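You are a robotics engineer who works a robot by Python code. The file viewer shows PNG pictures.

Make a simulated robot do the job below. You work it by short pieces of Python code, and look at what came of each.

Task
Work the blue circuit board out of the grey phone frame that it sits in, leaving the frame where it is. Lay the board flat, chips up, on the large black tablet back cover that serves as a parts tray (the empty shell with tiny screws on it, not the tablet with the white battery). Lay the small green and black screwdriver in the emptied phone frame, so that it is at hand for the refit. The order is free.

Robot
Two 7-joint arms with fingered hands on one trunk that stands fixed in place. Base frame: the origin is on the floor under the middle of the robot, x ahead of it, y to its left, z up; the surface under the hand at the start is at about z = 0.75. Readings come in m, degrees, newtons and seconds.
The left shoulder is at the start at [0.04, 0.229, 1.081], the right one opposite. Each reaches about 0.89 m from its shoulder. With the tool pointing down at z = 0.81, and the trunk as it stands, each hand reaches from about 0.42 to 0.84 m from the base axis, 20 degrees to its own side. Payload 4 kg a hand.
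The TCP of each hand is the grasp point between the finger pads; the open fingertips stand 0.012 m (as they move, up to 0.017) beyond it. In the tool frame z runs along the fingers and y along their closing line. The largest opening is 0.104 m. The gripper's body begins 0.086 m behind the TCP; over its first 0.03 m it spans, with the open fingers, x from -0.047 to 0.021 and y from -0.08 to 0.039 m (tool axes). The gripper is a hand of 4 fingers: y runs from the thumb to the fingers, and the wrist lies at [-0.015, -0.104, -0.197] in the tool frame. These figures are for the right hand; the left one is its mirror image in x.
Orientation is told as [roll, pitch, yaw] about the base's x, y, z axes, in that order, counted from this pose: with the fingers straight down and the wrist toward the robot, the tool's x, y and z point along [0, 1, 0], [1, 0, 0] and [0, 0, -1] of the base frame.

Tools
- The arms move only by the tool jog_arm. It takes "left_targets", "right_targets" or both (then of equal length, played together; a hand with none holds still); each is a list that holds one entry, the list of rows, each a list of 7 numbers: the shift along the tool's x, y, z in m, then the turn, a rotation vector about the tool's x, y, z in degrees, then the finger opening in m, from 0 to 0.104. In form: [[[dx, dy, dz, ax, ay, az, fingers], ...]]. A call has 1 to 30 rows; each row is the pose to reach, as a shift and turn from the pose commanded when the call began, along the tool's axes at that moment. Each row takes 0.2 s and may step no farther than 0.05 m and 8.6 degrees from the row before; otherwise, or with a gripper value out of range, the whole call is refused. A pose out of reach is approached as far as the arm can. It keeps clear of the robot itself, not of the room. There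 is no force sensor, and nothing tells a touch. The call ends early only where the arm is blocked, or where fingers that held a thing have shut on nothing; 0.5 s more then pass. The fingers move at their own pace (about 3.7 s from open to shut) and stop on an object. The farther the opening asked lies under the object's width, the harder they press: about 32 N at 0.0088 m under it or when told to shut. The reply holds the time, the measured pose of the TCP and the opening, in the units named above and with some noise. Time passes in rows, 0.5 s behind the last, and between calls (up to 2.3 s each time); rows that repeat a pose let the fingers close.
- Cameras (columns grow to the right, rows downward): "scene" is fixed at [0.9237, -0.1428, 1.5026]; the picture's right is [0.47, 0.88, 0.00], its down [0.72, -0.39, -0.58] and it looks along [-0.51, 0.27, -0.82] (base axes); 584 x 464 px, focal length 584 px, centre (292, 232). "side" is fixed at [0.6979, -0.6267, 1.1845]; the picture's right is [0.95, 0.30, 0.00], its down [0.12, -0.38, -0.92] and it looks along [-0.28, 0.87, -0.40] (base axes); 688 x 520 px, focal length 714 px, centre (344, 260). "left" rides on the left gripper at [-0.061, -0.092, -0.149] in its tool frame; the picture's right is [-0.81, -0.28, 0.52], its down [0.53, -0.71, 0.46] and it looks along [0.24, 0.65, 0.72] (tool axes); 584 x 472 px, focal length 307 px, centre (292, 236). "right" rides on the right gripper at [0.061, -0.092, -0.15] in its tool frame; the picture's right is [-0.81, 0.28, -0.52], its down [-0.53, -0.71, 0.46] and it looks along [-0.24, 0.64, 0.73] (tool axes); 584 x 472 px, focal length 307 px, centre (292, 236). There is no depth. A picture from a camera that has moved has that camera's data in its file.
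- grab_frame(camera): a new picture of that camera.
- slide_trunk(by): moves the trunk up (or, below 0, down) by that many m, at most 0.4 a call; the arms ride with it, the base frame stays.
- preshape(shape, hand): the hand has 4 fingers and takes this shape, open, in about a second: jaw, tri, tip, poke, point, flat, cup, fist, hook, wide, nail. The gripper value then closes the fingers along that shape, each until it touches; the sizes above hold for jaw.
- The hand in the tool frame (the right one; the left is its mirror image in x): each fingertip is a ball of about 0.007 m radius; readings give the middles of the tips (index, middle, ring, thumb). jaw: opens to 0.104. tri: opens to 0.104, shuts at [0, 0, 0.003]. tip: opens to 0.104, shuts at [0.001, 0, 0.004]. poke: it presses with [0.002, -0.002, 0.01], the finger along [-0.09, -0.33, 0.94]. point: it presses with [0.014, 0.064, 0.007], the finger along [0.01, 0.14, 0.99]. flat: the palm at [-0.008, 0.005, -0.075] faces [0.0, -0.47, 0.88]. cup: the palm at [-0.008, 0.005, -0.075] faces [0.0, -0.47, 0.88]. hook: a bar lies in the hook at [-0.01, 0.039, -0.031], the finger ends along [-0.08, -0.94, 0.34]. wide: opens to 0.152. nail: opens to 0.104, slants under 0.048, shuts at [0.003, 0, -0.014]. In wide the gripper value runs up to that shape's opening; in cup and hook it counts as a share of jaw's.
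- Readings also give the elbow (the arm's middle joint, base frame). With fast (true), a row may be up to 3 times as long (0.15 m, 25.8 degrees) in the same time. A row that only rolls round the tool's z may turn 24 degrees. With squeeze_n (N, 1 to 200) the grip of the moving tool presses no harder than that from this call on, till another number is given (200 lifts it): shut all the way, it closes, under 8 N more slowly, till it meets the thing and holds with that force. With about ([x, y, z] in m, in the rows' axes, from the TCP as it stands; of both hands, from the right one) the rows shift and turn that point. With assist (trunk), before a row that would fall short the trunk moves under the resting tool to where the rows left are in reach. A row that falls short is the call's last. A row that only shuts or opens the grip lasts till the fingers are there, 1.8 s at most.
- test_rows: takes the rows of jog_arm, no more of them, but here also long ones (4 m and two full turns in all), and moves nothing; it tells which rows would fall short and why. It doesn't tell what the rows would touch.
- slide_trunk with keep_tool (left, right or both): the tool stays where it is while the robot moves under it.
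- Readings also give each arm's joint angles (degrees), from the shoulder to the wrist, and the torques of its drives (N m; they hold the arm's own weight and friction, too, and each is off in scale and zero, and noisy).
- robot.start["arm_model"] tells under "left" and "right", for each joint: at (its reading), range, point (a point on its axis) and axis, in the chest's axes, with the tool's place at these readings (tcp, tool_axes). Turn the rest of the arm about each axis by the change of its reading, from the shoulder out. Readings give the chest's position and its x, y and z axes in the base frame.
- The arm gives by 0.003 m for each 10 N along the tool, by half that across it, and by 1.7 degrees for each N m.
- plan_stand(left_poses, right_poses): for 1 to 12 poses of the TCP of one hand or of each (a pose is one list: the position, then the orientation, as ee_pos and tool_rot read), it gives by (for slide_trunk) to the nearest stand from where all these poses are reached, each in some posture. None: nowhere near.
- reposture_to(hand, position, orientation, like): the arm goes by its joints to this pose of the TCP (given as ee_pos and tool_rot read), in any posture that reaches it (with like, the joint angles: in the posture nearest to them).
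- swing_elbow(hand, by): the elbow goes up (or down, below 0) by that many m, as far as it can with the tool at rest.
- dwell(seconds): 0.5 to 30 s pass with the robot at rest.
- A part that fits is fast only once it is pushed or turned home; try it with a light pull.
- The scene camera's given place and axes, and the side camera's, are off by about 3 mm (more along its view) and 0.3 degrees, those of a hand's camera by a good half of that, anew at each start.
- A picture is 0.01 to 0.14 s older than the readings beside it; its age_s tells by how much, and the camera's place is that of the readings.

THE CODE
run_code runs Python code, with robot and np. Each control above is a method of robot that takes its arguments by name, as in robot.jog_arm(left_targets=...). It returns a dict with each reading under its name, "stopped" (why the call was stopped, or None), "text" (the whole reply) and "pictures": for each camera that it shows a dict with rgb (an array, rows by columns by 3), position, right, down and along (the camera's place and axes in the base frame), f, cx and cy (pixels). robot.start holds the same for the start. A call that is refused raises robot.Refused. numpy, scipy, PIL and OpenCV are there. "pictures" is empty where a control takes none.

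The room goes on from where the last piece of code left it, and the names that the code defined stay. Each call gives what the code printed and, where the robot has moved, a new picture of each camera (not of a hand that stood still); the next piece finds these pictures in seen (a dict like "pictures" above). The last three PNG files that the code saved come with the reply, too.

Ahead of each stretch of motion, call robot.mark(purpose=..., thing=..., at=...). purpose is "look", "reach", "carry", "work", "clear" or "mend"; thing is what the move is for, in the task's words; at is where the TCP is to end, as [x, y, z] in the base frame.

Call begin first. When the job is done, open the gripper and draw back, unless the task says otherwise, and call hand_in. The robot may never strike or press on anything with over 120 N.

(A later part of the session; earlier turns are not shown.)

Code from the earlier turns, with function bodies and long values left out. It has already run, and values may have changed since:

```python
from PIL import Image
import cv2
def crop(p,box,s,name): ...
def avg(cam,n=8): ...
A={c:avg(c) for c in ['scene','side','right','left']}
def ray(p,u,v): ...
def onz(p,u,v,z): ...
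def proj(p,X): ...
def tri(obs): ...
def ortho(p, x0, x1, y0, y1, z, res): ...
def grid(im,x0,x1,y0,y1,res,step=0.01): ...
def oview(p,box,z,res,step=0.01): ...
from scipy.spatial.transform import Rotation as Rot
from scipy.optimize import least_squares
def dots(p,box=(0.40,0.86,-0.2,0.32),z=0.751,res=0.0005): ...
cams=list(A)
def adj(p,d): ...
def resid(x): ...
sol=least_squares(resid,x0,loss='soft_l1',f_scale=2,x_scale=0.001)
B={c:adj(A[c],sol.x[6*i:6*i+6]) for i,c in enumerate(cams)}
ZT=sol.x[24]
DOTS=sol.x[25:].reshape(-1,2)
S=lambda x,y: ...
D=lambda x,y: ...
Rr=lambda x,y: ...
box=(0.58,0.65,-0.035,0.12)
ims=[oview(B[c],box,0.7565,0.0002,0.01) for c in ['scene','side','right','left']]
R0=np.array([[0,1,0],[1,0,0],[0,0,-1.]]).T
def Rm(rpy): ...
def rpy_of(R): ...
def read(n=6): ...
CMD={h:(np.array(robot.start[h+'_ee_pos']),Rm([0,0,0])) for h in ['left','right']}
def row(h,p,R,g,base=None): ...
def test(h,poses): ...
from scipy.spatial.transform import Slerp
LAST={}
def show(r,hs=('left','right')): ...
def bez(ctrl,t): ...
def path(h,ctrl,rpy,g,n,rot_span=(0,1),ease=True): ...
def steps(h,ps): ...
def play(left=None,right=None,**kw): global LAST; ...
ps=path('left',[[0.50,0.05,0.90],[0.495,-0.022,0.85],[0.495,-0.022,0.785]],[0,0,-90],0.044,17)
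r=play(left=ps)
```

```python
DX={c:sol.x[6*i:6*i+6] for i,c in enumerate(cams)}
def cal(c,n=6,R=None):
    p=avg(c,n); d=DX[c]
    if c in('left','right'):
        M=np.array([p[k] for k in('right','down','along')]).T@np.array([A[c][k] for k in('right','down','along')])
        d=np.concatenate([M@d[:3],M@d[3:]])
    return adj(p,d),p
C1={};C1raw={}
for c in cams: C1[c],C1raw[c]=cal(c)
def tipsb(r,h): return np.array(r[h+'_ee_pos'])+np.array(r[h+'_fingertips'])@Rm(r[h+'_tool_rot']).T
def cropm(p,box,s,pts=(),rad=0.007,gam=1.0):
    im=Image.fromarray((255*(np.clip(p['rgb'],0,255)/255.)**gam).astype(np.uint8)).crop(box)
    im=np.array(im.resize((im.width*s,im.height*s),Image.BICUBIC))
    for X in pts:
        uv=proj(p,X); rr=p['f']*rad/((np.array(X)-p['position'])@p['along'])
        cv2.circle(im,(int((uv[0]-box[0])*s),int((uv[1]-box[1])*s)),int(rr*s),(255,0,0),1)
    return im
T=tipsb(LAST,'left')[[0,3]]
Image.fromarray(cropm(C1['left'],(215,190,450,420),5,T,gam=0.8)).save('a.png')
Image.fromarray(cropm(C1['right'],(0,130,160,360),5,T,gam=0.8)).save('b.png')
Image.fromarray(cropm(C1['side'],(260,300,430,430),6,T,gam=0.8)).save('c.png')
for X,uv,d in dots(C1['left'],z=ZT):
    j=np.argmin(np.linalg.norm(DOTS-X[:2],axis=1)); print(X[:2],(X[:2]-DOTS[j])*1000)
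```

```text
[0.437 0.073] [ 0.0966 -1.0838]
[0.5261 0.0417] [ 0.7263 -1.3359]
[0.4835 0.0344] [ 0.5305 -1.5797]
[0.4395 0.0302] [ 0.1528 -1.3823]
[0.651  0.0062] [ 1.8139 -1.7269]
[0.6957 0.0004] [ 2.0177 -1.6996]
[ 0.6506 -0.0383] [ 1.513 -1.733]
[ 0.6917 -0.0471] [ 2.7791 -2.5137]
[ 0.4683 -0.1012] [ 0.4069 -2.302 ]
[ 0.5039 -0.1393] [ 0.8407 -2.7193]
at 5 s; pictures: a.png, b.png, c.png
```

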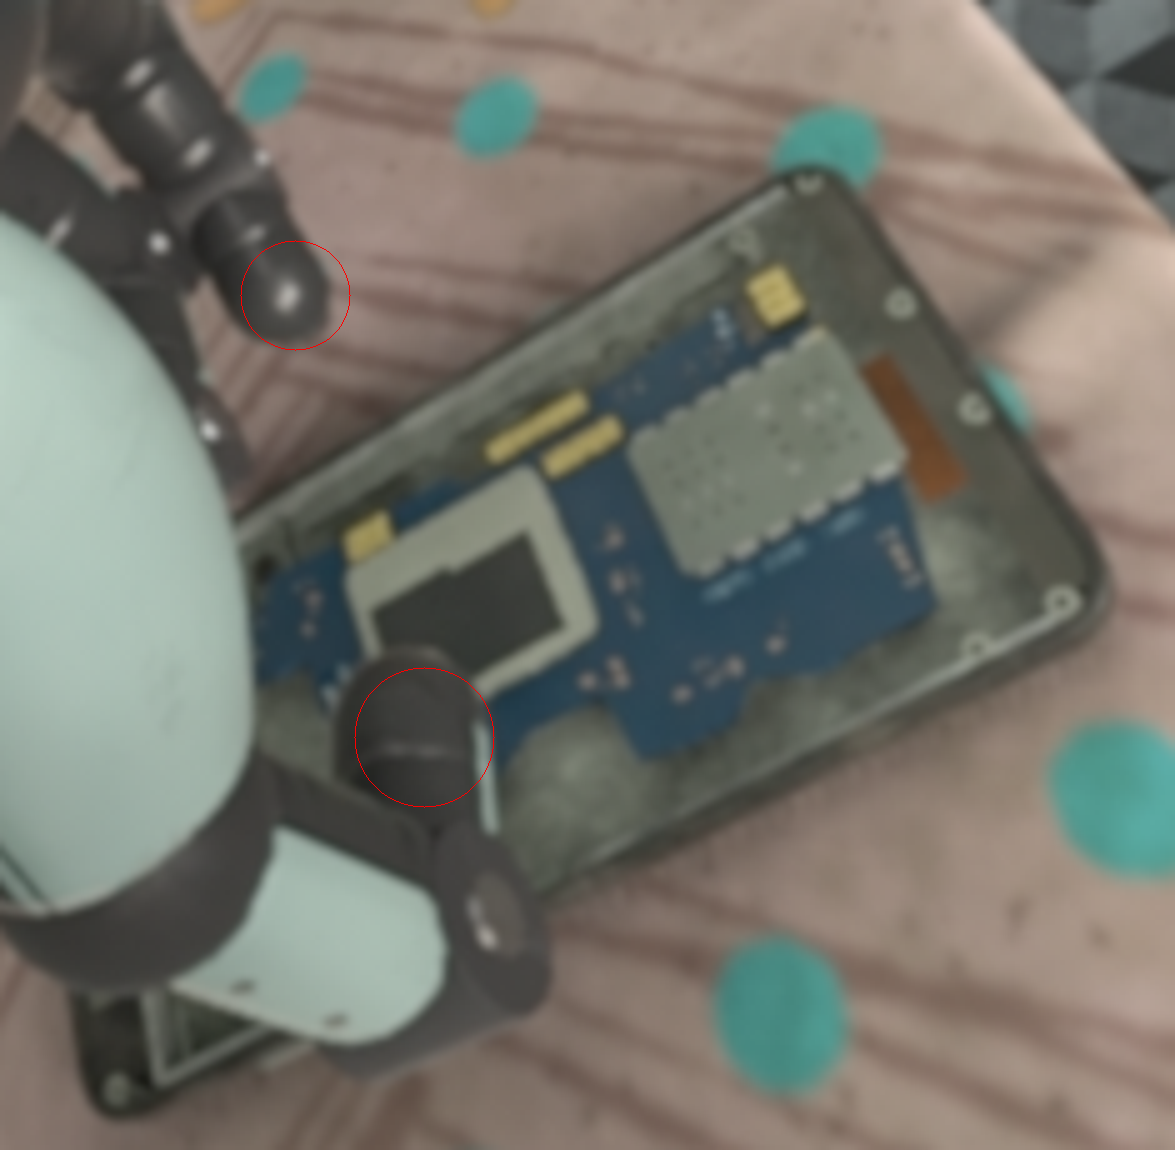

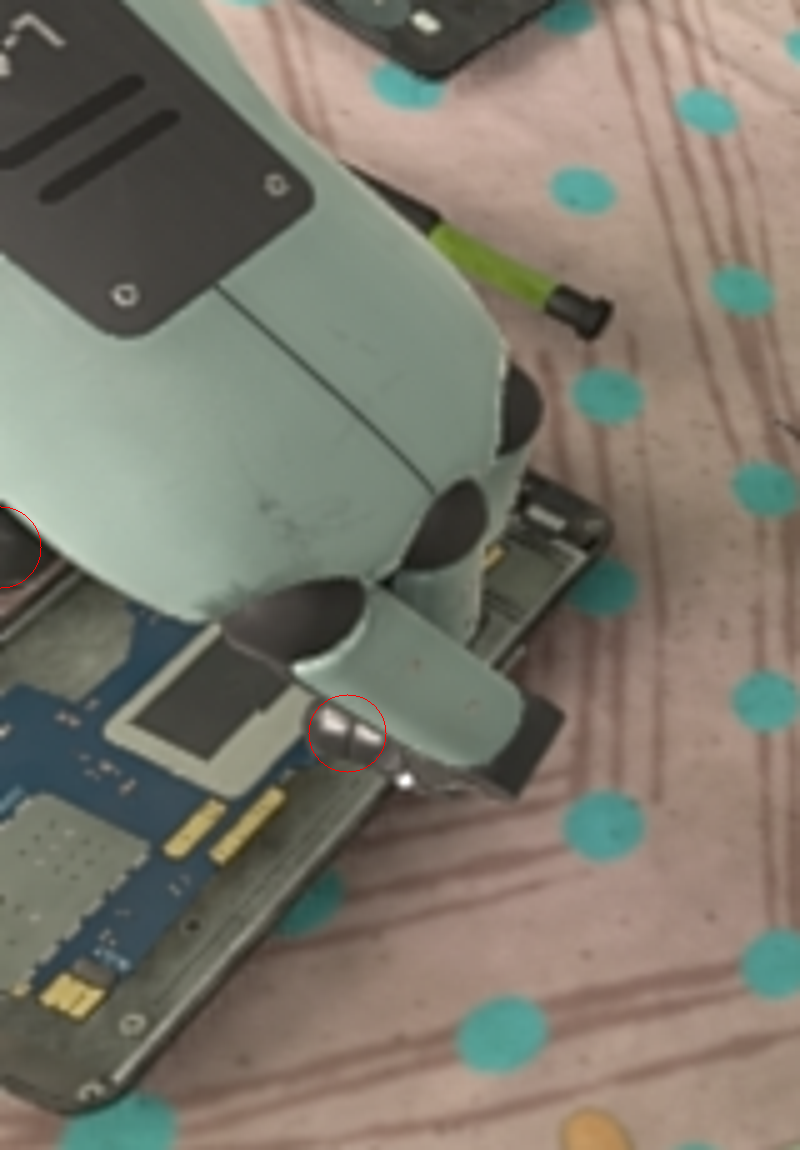

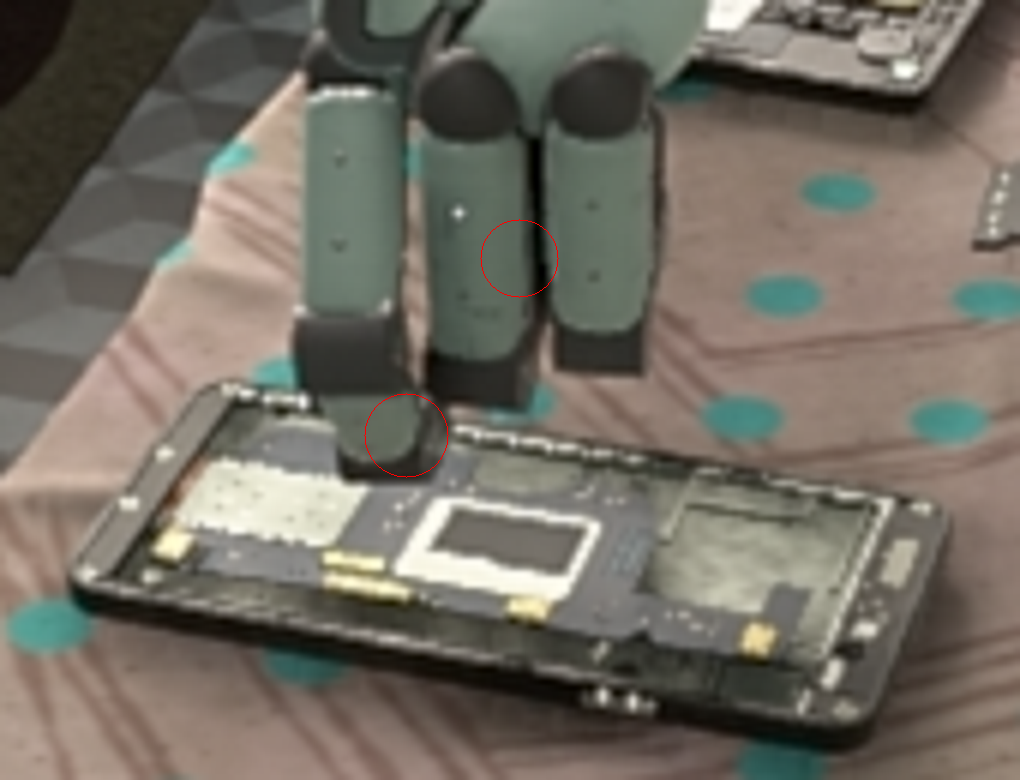

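```python
VIEWS=[(c,A[c]) for c in cams]+[('left',C1raw['left']),('right',C1raw['right'])]
def axes(p): return np.array([p[k] for k in('right','down','along')]).T
def bundle(VIEWS,extra=()):
    pts=[np.array([*q,0.751]) for q in DOTS];obs=[]
    for k,(c,p) in enumerate(VIEWS):
        for X,uv,d in dots(p):
            j=[i for i,q in enumerate(pts) if np.linalg.norm(q-X)<0.012]
            if j: obs.append((k,j[0],uv))
    nv=len(VIEWS); OB=[(np.array([j for kk,j,uv in obs if kk==k],int),np.array([uv for kk,j,uv in obs if kk==k]).reshape(-1,2)) for k in range(nv)]
    def camsof(x):
        out=[]
        for k,(c,p) in enumerate(VIEWS):
            i=cams.index(c); d=x[6*i:6*i+6]; M=axes(p)@axes(A[c]).T
            d=np.concatenate([M@d[:3],M@d[3:]])+x[25+6*k:31+6*k]
            out.append(adj(p,d))
        return out
    def res(x):
        C=camsof(x); z=x[24]; Q=x[25+6*nv:].reshape(-1,2); Q=np.c_[Q,np.full(len(Q),z)]
        r=[((proj(C[k],Q[OB[k][0]])-OB[k][1])/0.2).ravel() for k in range(nv)]
        for k,X,uv,s in extra: r.append((proj(C[k],X)-uv)/s)
        for i,c in enumerate(cams):
            s=1 if c in('scene','side') else 0.55
            r.append(x[6*i:6*i+3]/(0.0025*s)); r.append(x[6*i+3:6*i+6]/(np.radians(0.25)*s))
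        for k,(c,p) in enumerate(VIEWS):
            s=0.01 if c in('scene','side') else 1
            r.append(x[25+6*k:28+6*k]/(0.0004*s)); r.append(x[28+6*k:31+6*k]/(np.radians(0.1)*s))
        return np.concatenate(r)
    x0=np.concatenate([sol.x[:25],np.zeros(6*nv),DOTS.ravel()])
    s=least_squares(res,x0,loss='soft_l1',f_scale=2,x_scale=0.001)
    return s.x,camsof(s.x),s.x[25+6*nv:].reshape(-1,2)
x,CV,D2=bundle(VIEWS)
print(x[:24].reshape(4,6),x[24],x[25:25+36].reshape(6,6),(D2-DOTS).mean(0))
box=(0.425,0.58,-0.06,0.025)
ims=[oview(CV[k],box,0.7555,0.0002) for k in [0,1,2,4]]
Image.fromarray(np.vstack([np.hstack(ims[:2]),np.hstack(ims[2:])])).save('a.png')
def sweep(ps,box,zs=np.arange(0.750,0.763,0.0002)):
    sc=[]
    for z in zs:
        I=[]
        for p in ps:
            im=ortho(p,*box,z,0.0002).astype(np.float32); im=cv2.GaussianBlur(im,(0,0),2.5); im=im-cv2.GaussianBlur(im,(0,0),15)
            im=(im-im.mean((0,1))).ravel(); I.append(im/np.linalg.norm(im))
        sc.append(np.mean([a@b for i,a in enumerate(I) for b in I[i+1:]]))
    return round(zs[np.argmax(sc)],4),round(float(max(sc)),2)
for n,b,ks in [('table',(0.47,0.50,0.025,0.05),[0,1,4]),('notch',(0.478,0.492,-0.007,0.010),[0,4]),('smd',(0.473,0.481,-0.023,-0.008),[2,4]),('smd2',(0.478,0.492,-0.007,0.0),[2,4]),('chip',(0.484,0.495,-0.03,-0.01),[0,2,4]),
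   ('floor far',(0.527,0.545,-0.024,0.01),[0,2]),('hole',(0.522,0.534,-0.05,-0.042),[0,2]),('tab',(0.543,0.557,-0.026,-0.013),[0,2]),('hole2',(0.455,0.467,-0.048,-0.042),[2,4]),('boss',(0.439,0.448,-0.051,-0.044),[0,2,4]),('end',(0.561,0.572,-0.048,0.01),[0,1,2]),('corner',(0.44,0.468,-0.004,0.010),[0,4])]:
    print(n,sweep([CV[k] for k in ks],b))
```

```text
[[ 0.0013 -0.0016  0.0014 -0.0025  0.0013  0.0045]
 [-0.0031  0.0018  0.0001 -0.0047  0.0039  0.0011]
 [ 0.0001  0.0002 -0.0002  0.0008  0.0003  0.0024]
 [-0.0008 -0.0006 -0.0003 -0.0003 -0.0007 -0.0023]] 0.7516640965403476 [[ 0.     -0.      0.     -0.      0.      0.    ]
 [-0.      0.      0.     -0.      0.      0.    ]
 [ 0.0003  0.     -0.0003 -0.     -0.0004  0.0001]
 [-0.     -0.0001  0.0002  0.0004 -0.0015 -0.0007]
 [ 0.      0.0001 -0.0002  0.001   0.0005 -0.0004]
 [-0.0003  0.      0.0003  0.0004  0.0006  0.0011]] [-0.0006 -0.0004]
table (np.float64(0.7518), 0.89)
notch (np.float64(0.758), 0.48)
smd (np.float64(0.7582), 0.87)
smd2 (np.float64(0.7574), 0.68)
chip (np.float64(0.7592), 0.98)
floor far (np.float64(0.755), 0.86)
hole (np.float64(0.7548), 0.91)
tab (np.float64(0.758), 0.88)
hole2 (np.float64(0.7558), 0.83)
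boss (np.float64(0.7584), 0.69)
end (np.float64(0.7588), 0.82)
corner (np.float64(0.7562), 0.54)
at 5 s; pictures: a.png
```

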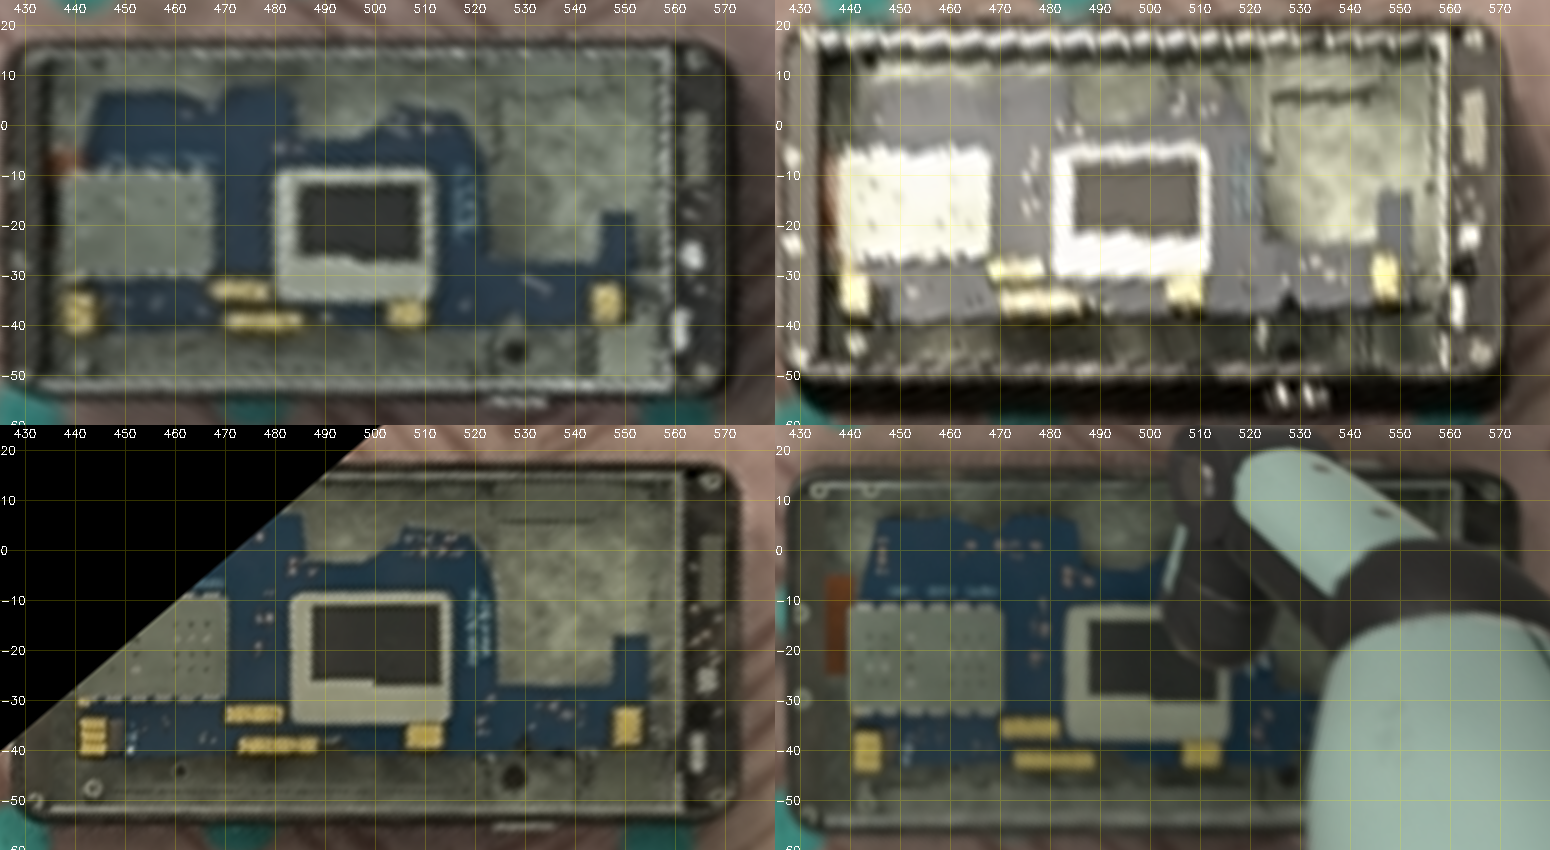

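```python
pl,_=cal('left',20); ps_,_=cal('scene',20); pr,_=cal('right',20); pd,_=cal('side',20)
a=cropm(pl,(215,170,305,280),8,(),gam=0.6); b=cropm(pl,(255,305,345,415),8,(),gam=0.6)
Image.fromarray(np.hstack([a,b])).save('a.png')
Image.fromarray(cropm(ps_,(170,220,280,320),10,T,gam=0.6)).save('b.png')
a=cropm(pr,(45,240,125,310),9,(),gam=0.6); b=cropm(pd,(295,325,375,395),9,(),gam=0.6)
Image.fromarray(np.hstack([a,b])).save('c.png')
```

```text
at 5 s; pictures: a.png, b.png, c.png
```

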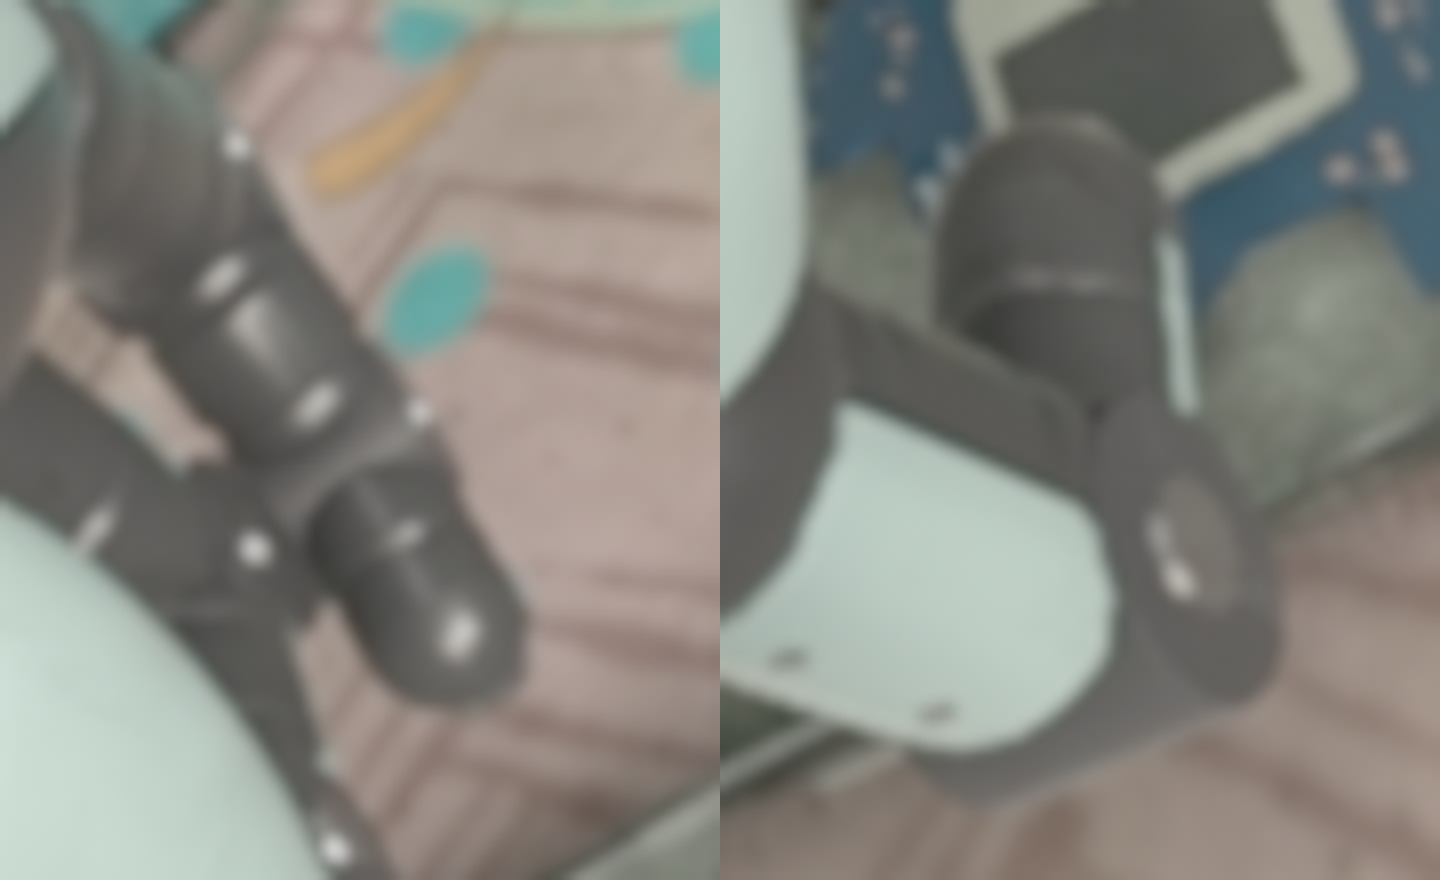

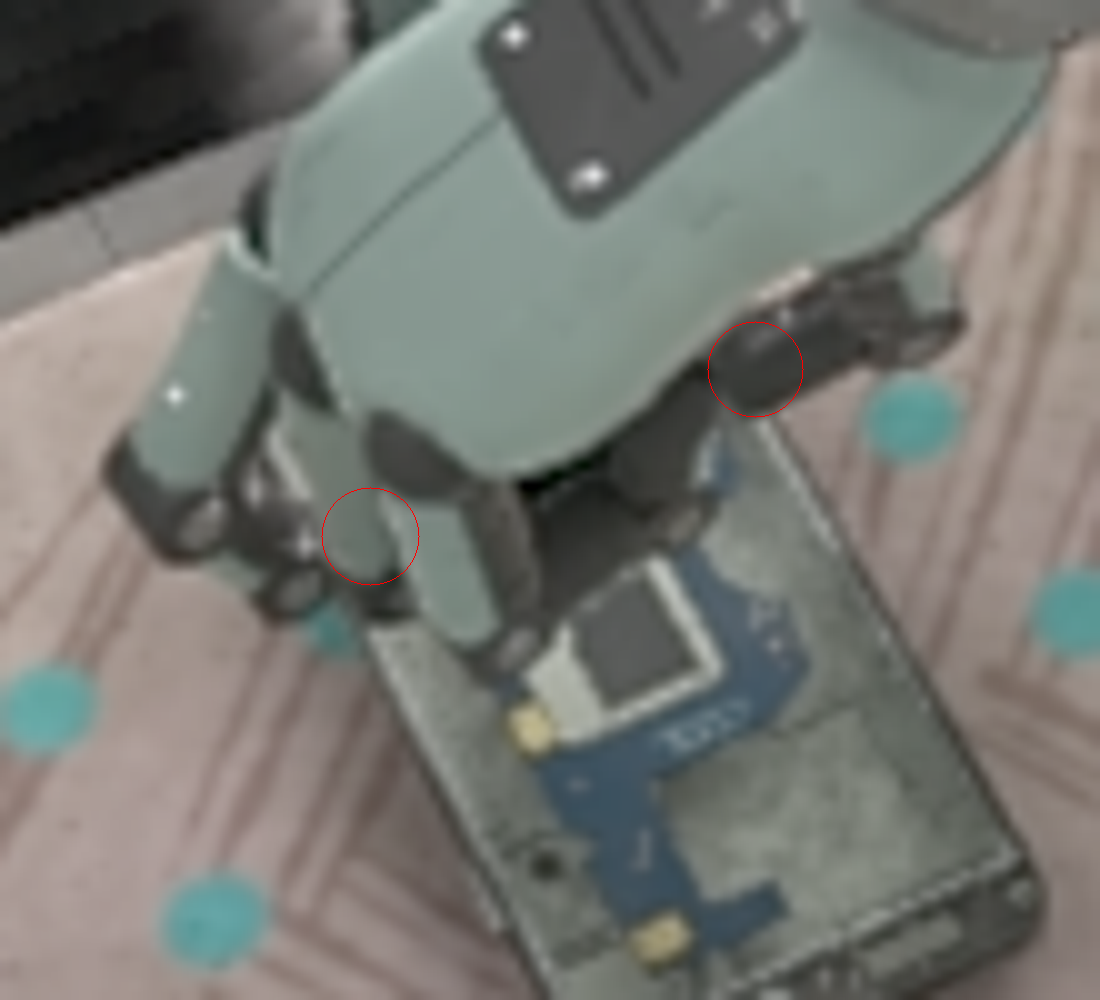

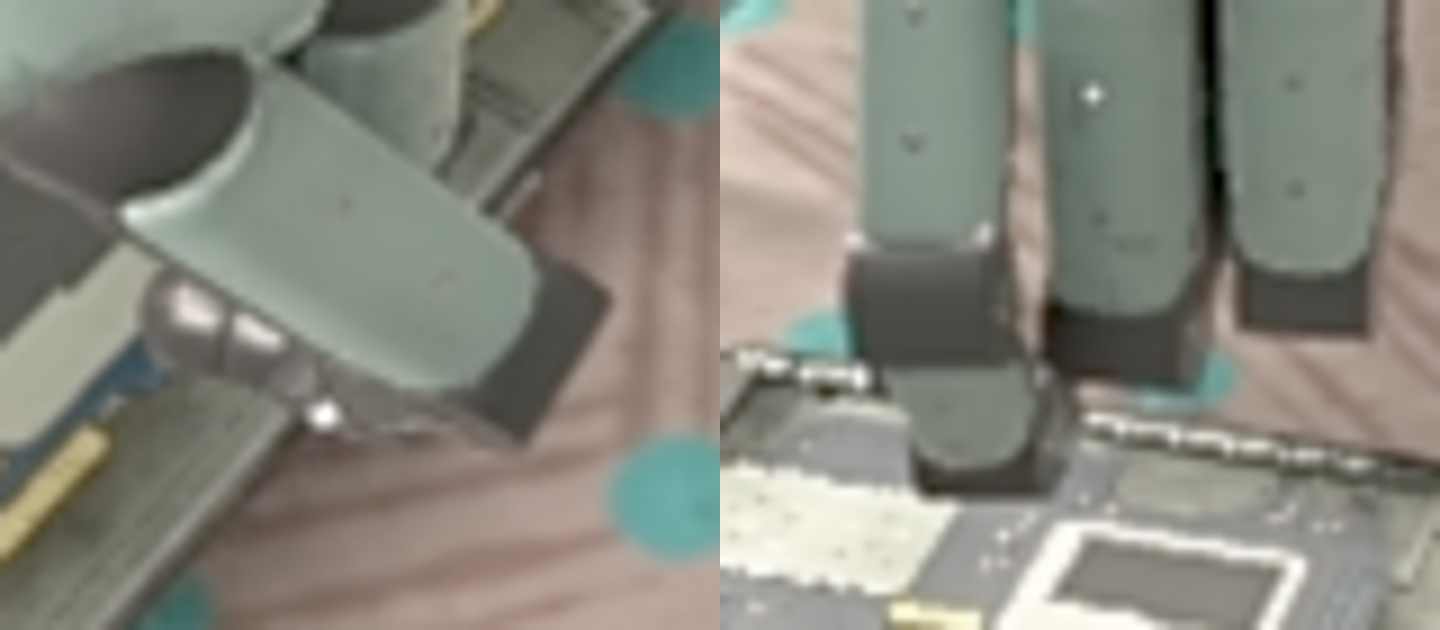

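```python
DX={c:x[6*i:6*i+6] for i,c in enumerate(cams)}; ZT=x[24]; DOTS=D2
pl,_=cal('left',8); ps_,_=cal('scene',4); pr,_=cal('right',4); pd,_=cal('side',4)
def onx(p,u,v,xx):
    o,d=ray(p,u,v); return o+d*(xx-o[0])/d[0]
print('tips',T)
print('index DIP hub',tri([(ps_,199.5,279),(pd,332.2,372.8)]))
print('index PIP hub',tri([(ps_,190,272),(pd,295+285/9,325+290/9)]))
print('thumb hub -x',onx(pl,313.8,373.1,0.4845),'thumb hub +x',onx(ps_,262,254.5,0.501))
for xx in (0.483,0.485,0.487): print(xx,onx(pl,313.8,373.1,xx),onx(ps_,262,254.5,xx+0.016))
print('thumb nail',[onx(pl,255+350/8,305+118/8,xx) for xx in (0.4917,0.4927,0.4937)])
print('index ball',tri([(pl,215+440/8,170+625/8),(pr,45+200/9,240+322/9)]))
print('index end',tri([(pl,215+480/8,170+705/8),(pr,45+145/9,240+305/9)]))
print('index seam',tri([(pl,215+410/8,170+560/8),(pr,45+228/9,240+335/9)]))
```

```text
tips [[ 0.4917 -0.0511  0.7978]
 [ 0.4927  0.0085  0.7988]]
index DIP hub (array([ 0.5008, -0.0654,  0.8086]), [0.1, 0.1])
index PIP hub (array([ 0.4987, -0.075 ,  0.8314]), [0.3, 0.3])
thumb hub -x [0.4845 0.032  0.813 ] thumb hub +x [0.501  0.0303 0.8017]
0.483 [0.483  0.0331 0.8164] [0.499  0.0311 0.7983]
0.485 [0.485  0.0317 0.8119] [0.501  0.0303 0.8017]
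0.487 [0.487  0.0302 0.8073] [0.503  0.0294 0.805 ]
thumb nail [array([ 0.4917, -0.0019,  0.794 ]), array([ 0.4927, -0.0031,  0.7917]), array([ 0.4937, -0.0043,  0.7894])]
index ball (array([ 0.4911, -0.0498,  0.8008]), [1.0, 1.0])
index end (array([ 0.4915, -0.0441,  0.797 ]), [1.1, 1.1])
index seam (array([ 0.49  , -0.0534,  0.8049]), [1.0, 1.0])
at 5 s; pictures: none, as the robot has not moved
```

```python
pd,_=cal('side',20)
TR=tipsb(LAST,'right')
a=cropm(pd,(165,225,220,290),12,[TR[3]],gam=0.5); b=cropm(pd,(300,255,355,320),12,TR[:3],gam=0.5)
Image.fromarray(np.hstack([a,b])).save('a.png')
TL0=tipsb(robot.start,'left')
a=cropm(CV[1],(365,130,405,180),14,[TL0[3]],gam=0.5); b=cropm(CV[1],(452,135,492,185),14,TL0[:1],gam=0.5)
Image.fromarray(np.hstack([a,b])).save('b.png')
pr,_=cal('right',20)
a=cropm(pr,(220,370,290,435),10,[TR[3]],gam=0.5); b=cropm(pr,(280,190,350,255),10,TR[:1],gam=0.5)
Image.fromarray(np.hstack([a,b])).save('c.png')
```

```text
at 5 s; pictures: a.png, b.png, c.png
```

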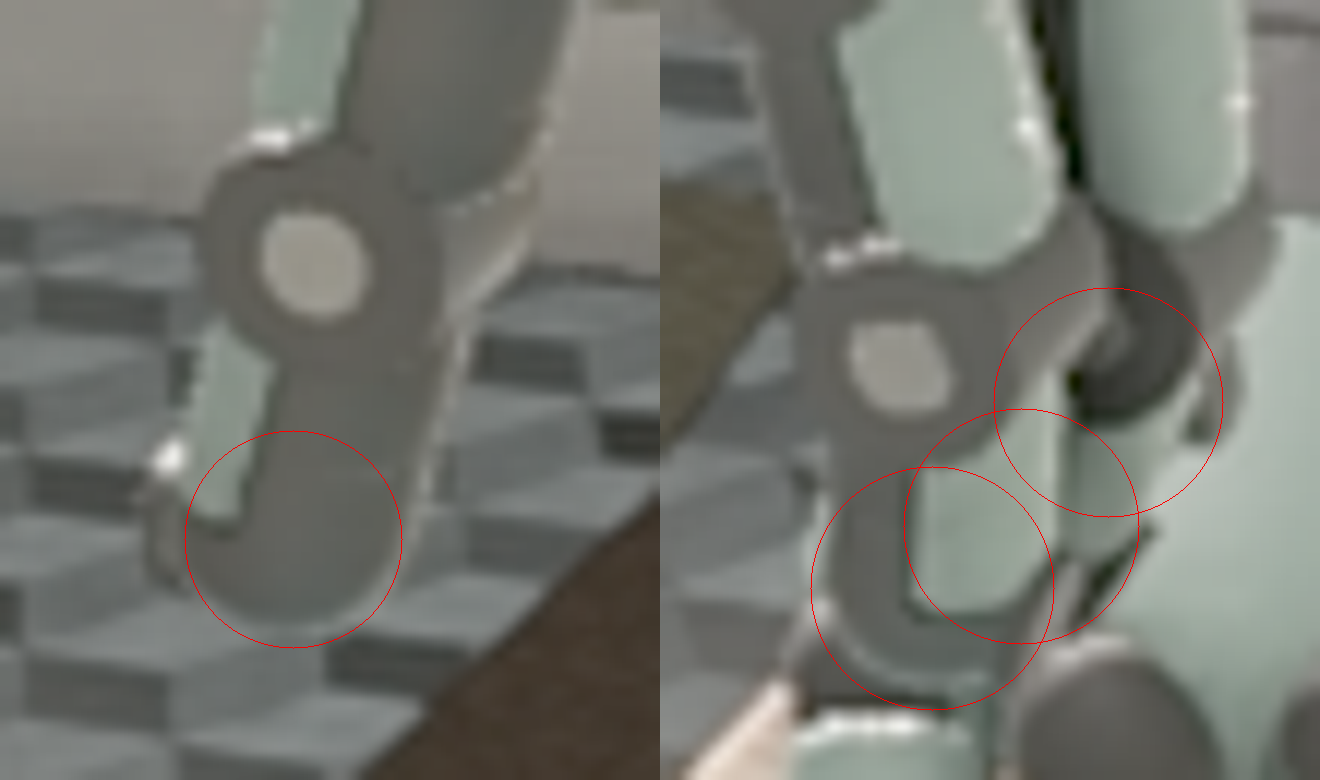

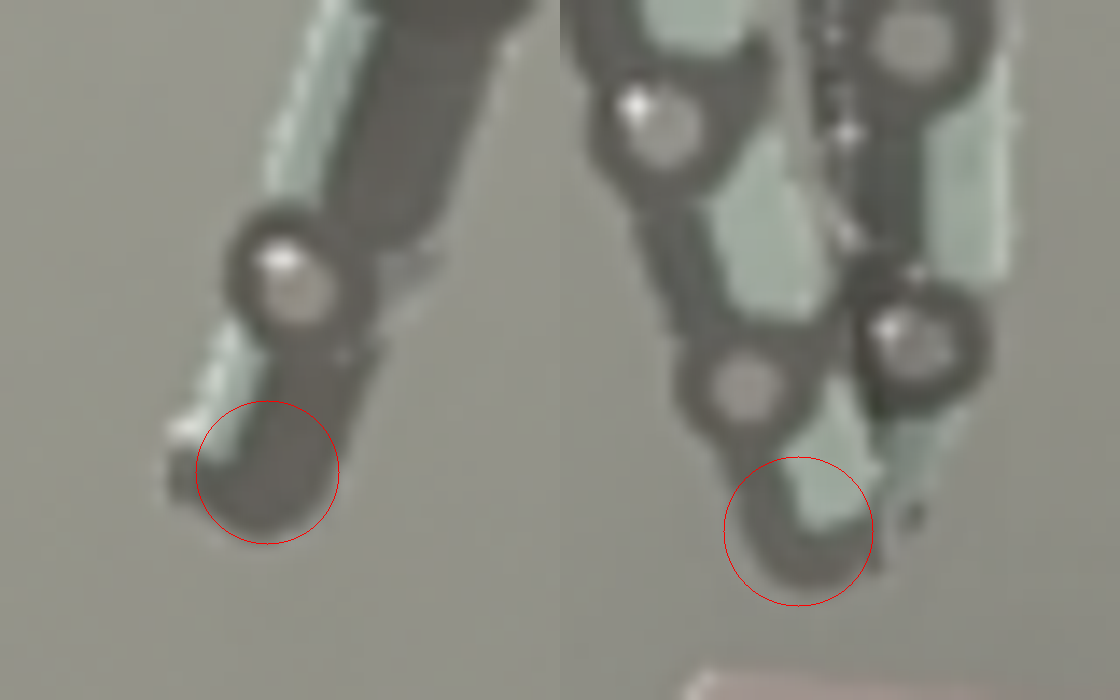

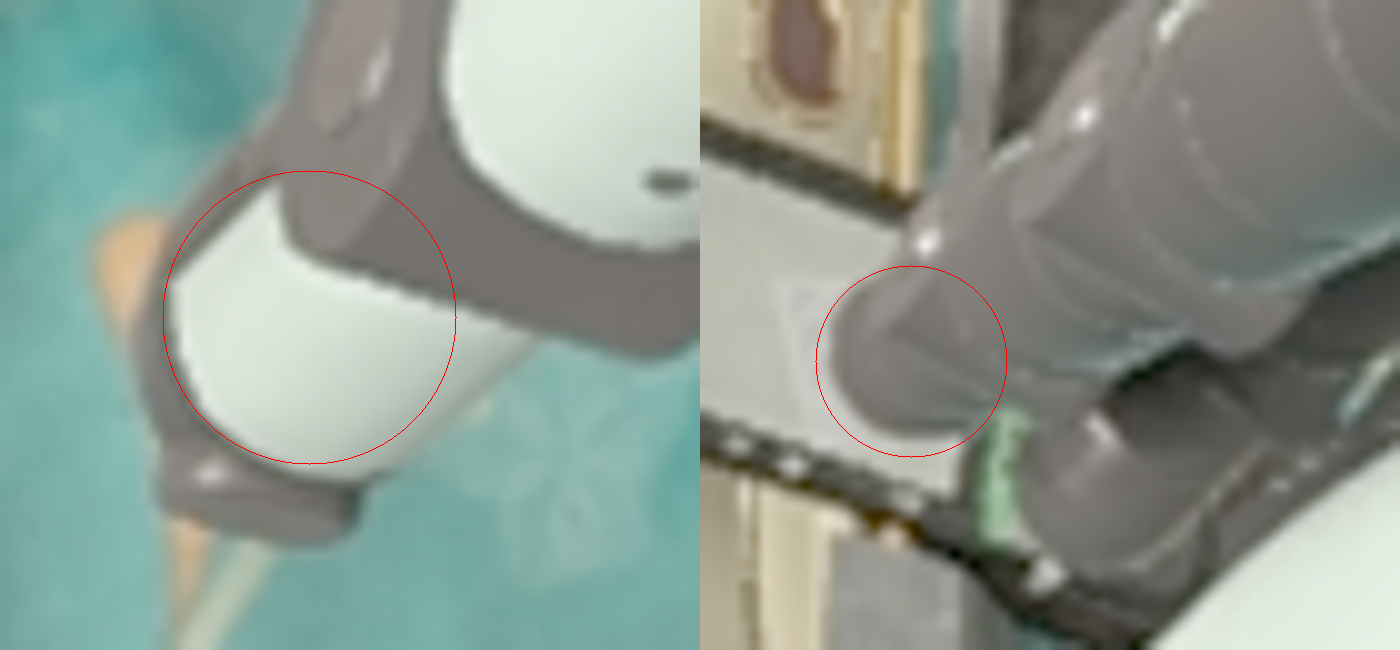

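```python
print('index nail corner',[onx(pl,215+520/8,170+682/8,xx) for xx in (0.487,0.488,0.489)])
def sync(h): CMD[h]=(np.array(LAST[h+'_ee_pos']),CMD[h][1])
sync('left')
robot.mark(purpose='reach',thing='blue circuit board',at=[0.4938,-0.0205,0.7545])
ps=path('left',[[0.4938,-0.0205,0.77],[0.4938,-0.0205,0.7545]],[0,0,-90],0.035,6)
r=play(left=ps)
def closeup():
    global pl,pr,pd,ps_,T
    pl,_=cal('left',8); pr,_=cal('right',8); pd,_=cal('side',8); ps_,_=cal('scene',8)
    T=tipsb(LAST,'left')[[0,3]]
    Image.fromarray(cropm(pl,(225,190,425,390),6,T,gam=0.65)).save('a.png')
    Image.fromarray(cropm(pr,(0,230,130,360),8,T,gam=0.65)).save('b.png')
    Image.fromarray(np.hstack([cropm(pd,(260,330,430,440),6,(),gam=0.7),cropm(ps_,(180,230,290,340),6,(),gam=0.7)])).save('c.png')
closeup()
```

```text
index nail corner [array([ 0.487 , -0.0401,  0.8017]), array([ 0.488 , -0.042 ,  0.7993]), array([ 0.489 , -0.044 ,  0.7969])]
stopped: None clock 6.8
left [0.4958, -0.0215, 0.7542] [-0.1, 0.0, -90.1] gap 0.0346 nail
  tips tool [[-0.0024, 0.0238, -0.0143], [0.01, -0.0036, -0.0473], [0.0251, -0.0071, -0.0548], [-0.0022, -0.026, -0.0148]]
  tips base [[0.4934, -0.0453, 0.7685], [0.5059, -0.0179, 0.8015], [0.521, -0.0144, 0.809], [0.4937, 0.0045, 0.769]]
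  q [48.4, 18.9, -52.2, 94.0, 70.4, -78.2, -34.3] tau [17.06, -0.51, 6.28, 5.15, 0.44, 0.44, 0.24]
at 7 s; pictures: scene, left, side, a.png, b.png, c.png
```

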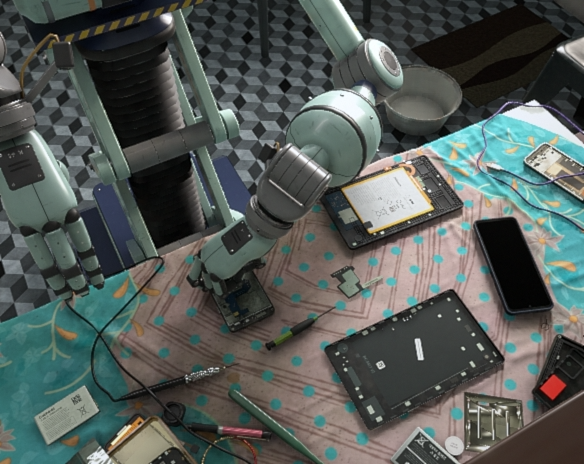

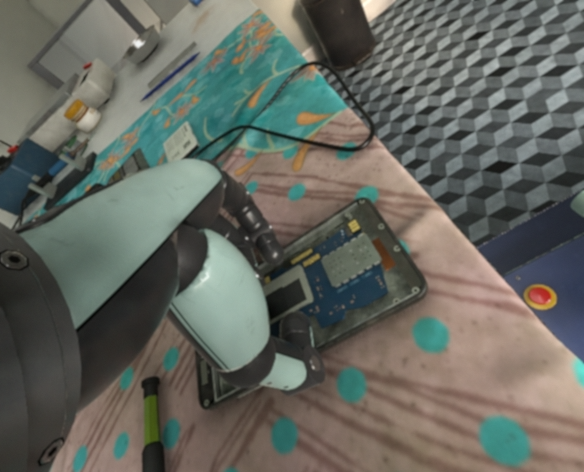

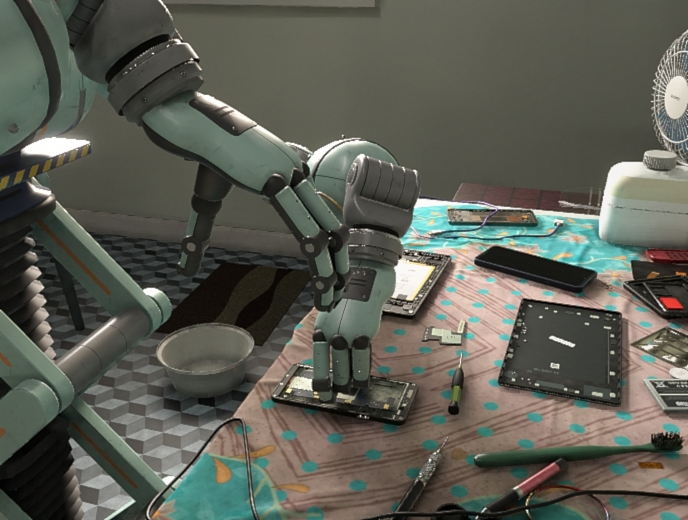

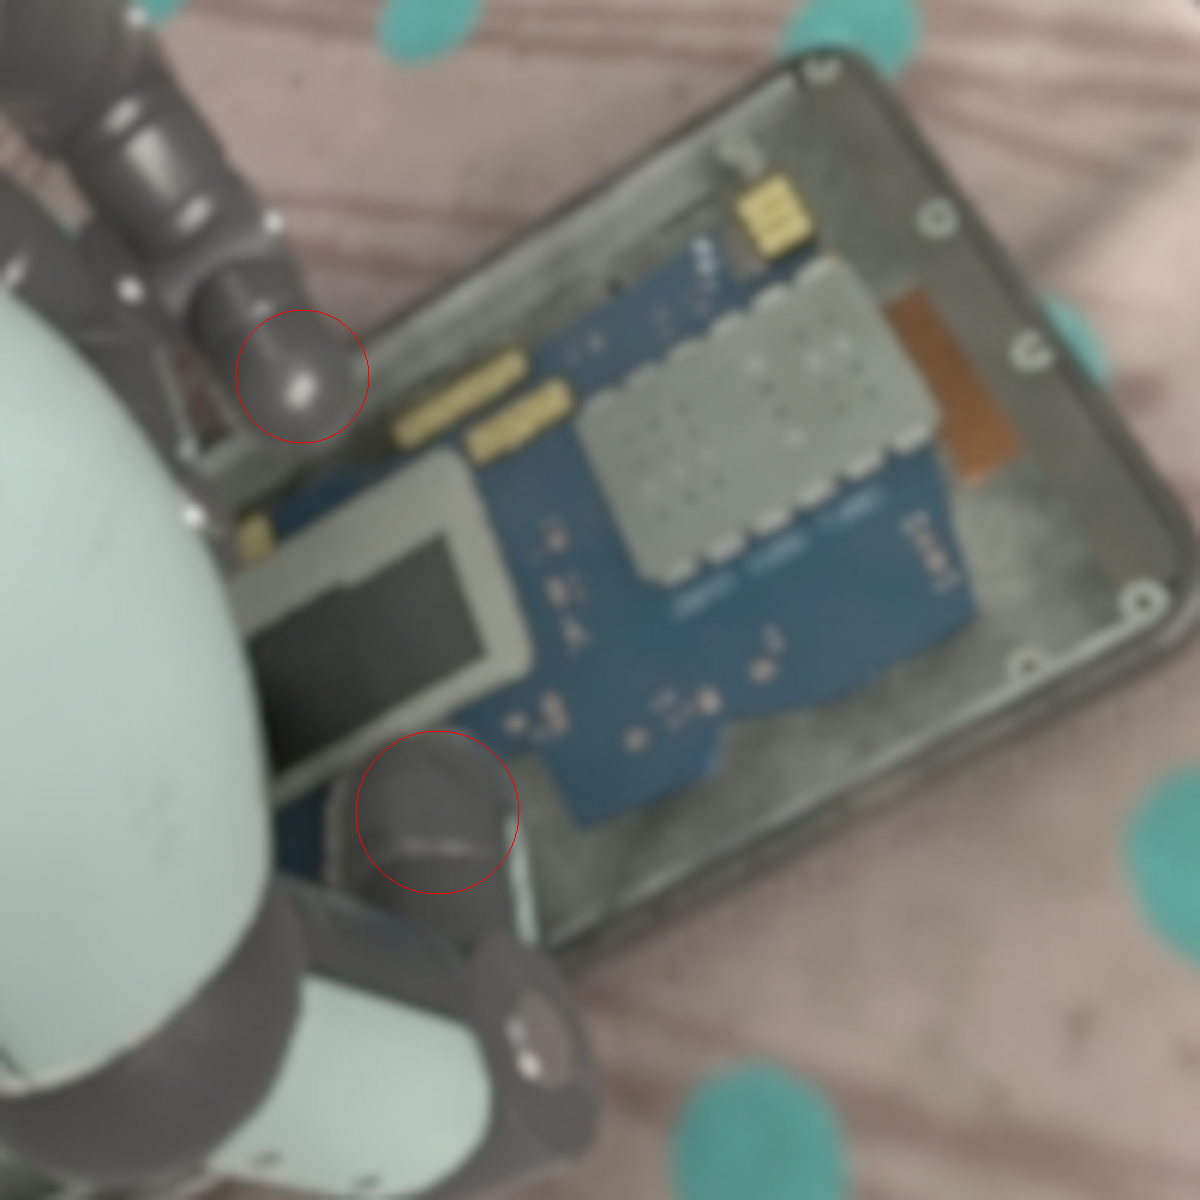

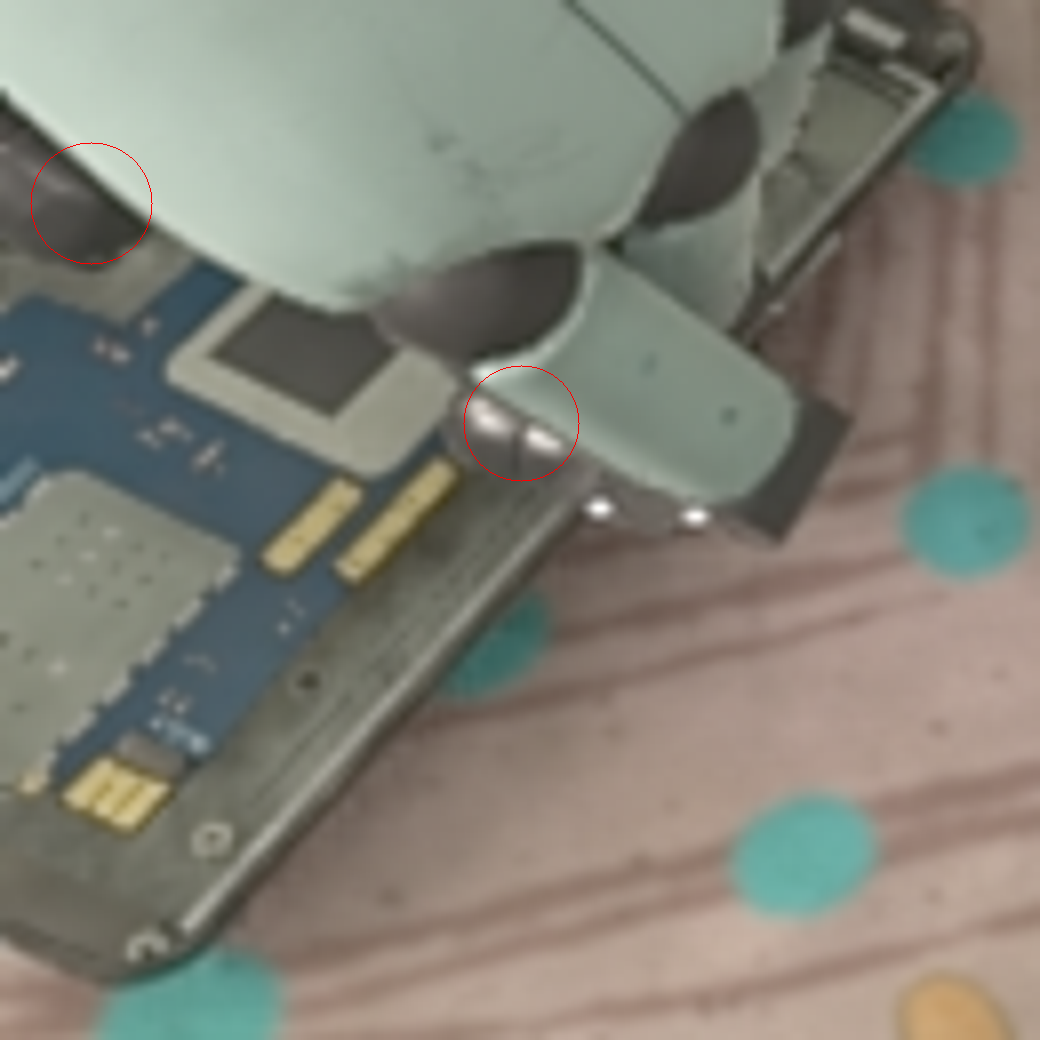

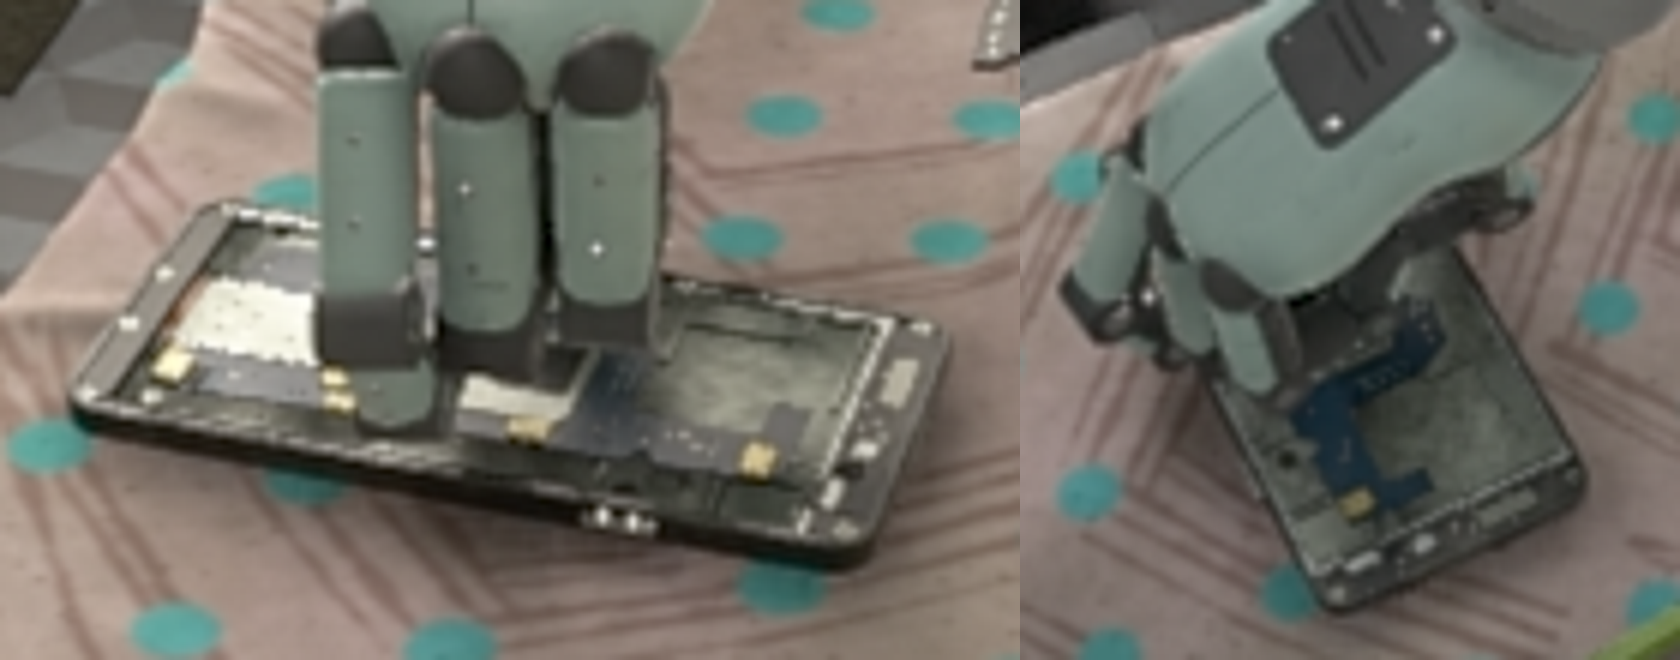

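```python
sync('left')
p=CMD['left'][0]
robot.mark(purpose='reach',thing='blue circuit board',at=[0.4955,-0.0215,0.7488])
r=play(left=path('left',[[0.4955,-0.0215,0.7488]],[0,0,-90],0.035,3))
closeup()
```

```text
stopped: None clock 7.6
left [0.4954, -0.0197, 0.7502] [-0.1, -0.1, -90.1] gap 0.0345 nail
  tips tool [[-0.0024, 0.0238, -0.0143], [0.01, -0.0036, -0.0473], [0.0251, -0.0071, -0.0548], [-0.0022, -0.026, -0.0148]]
  tips base [[0.493, -0.0435, 0.7645], [0.5055, -0.016, 0.7975], [0.5206, -0.0125, 0.8049], [0.4933, 0.0063, 0.765]]
  q [48.0, 19.0, -52.4, 93.7, 70.3, -77.8, -34.9] tau [16.28, 0.74, 6.23, 4.6, 0.47, 0.39, 0.19]
at 8 s; pictures: scene, left, side, a.png, b.png, c.png
```

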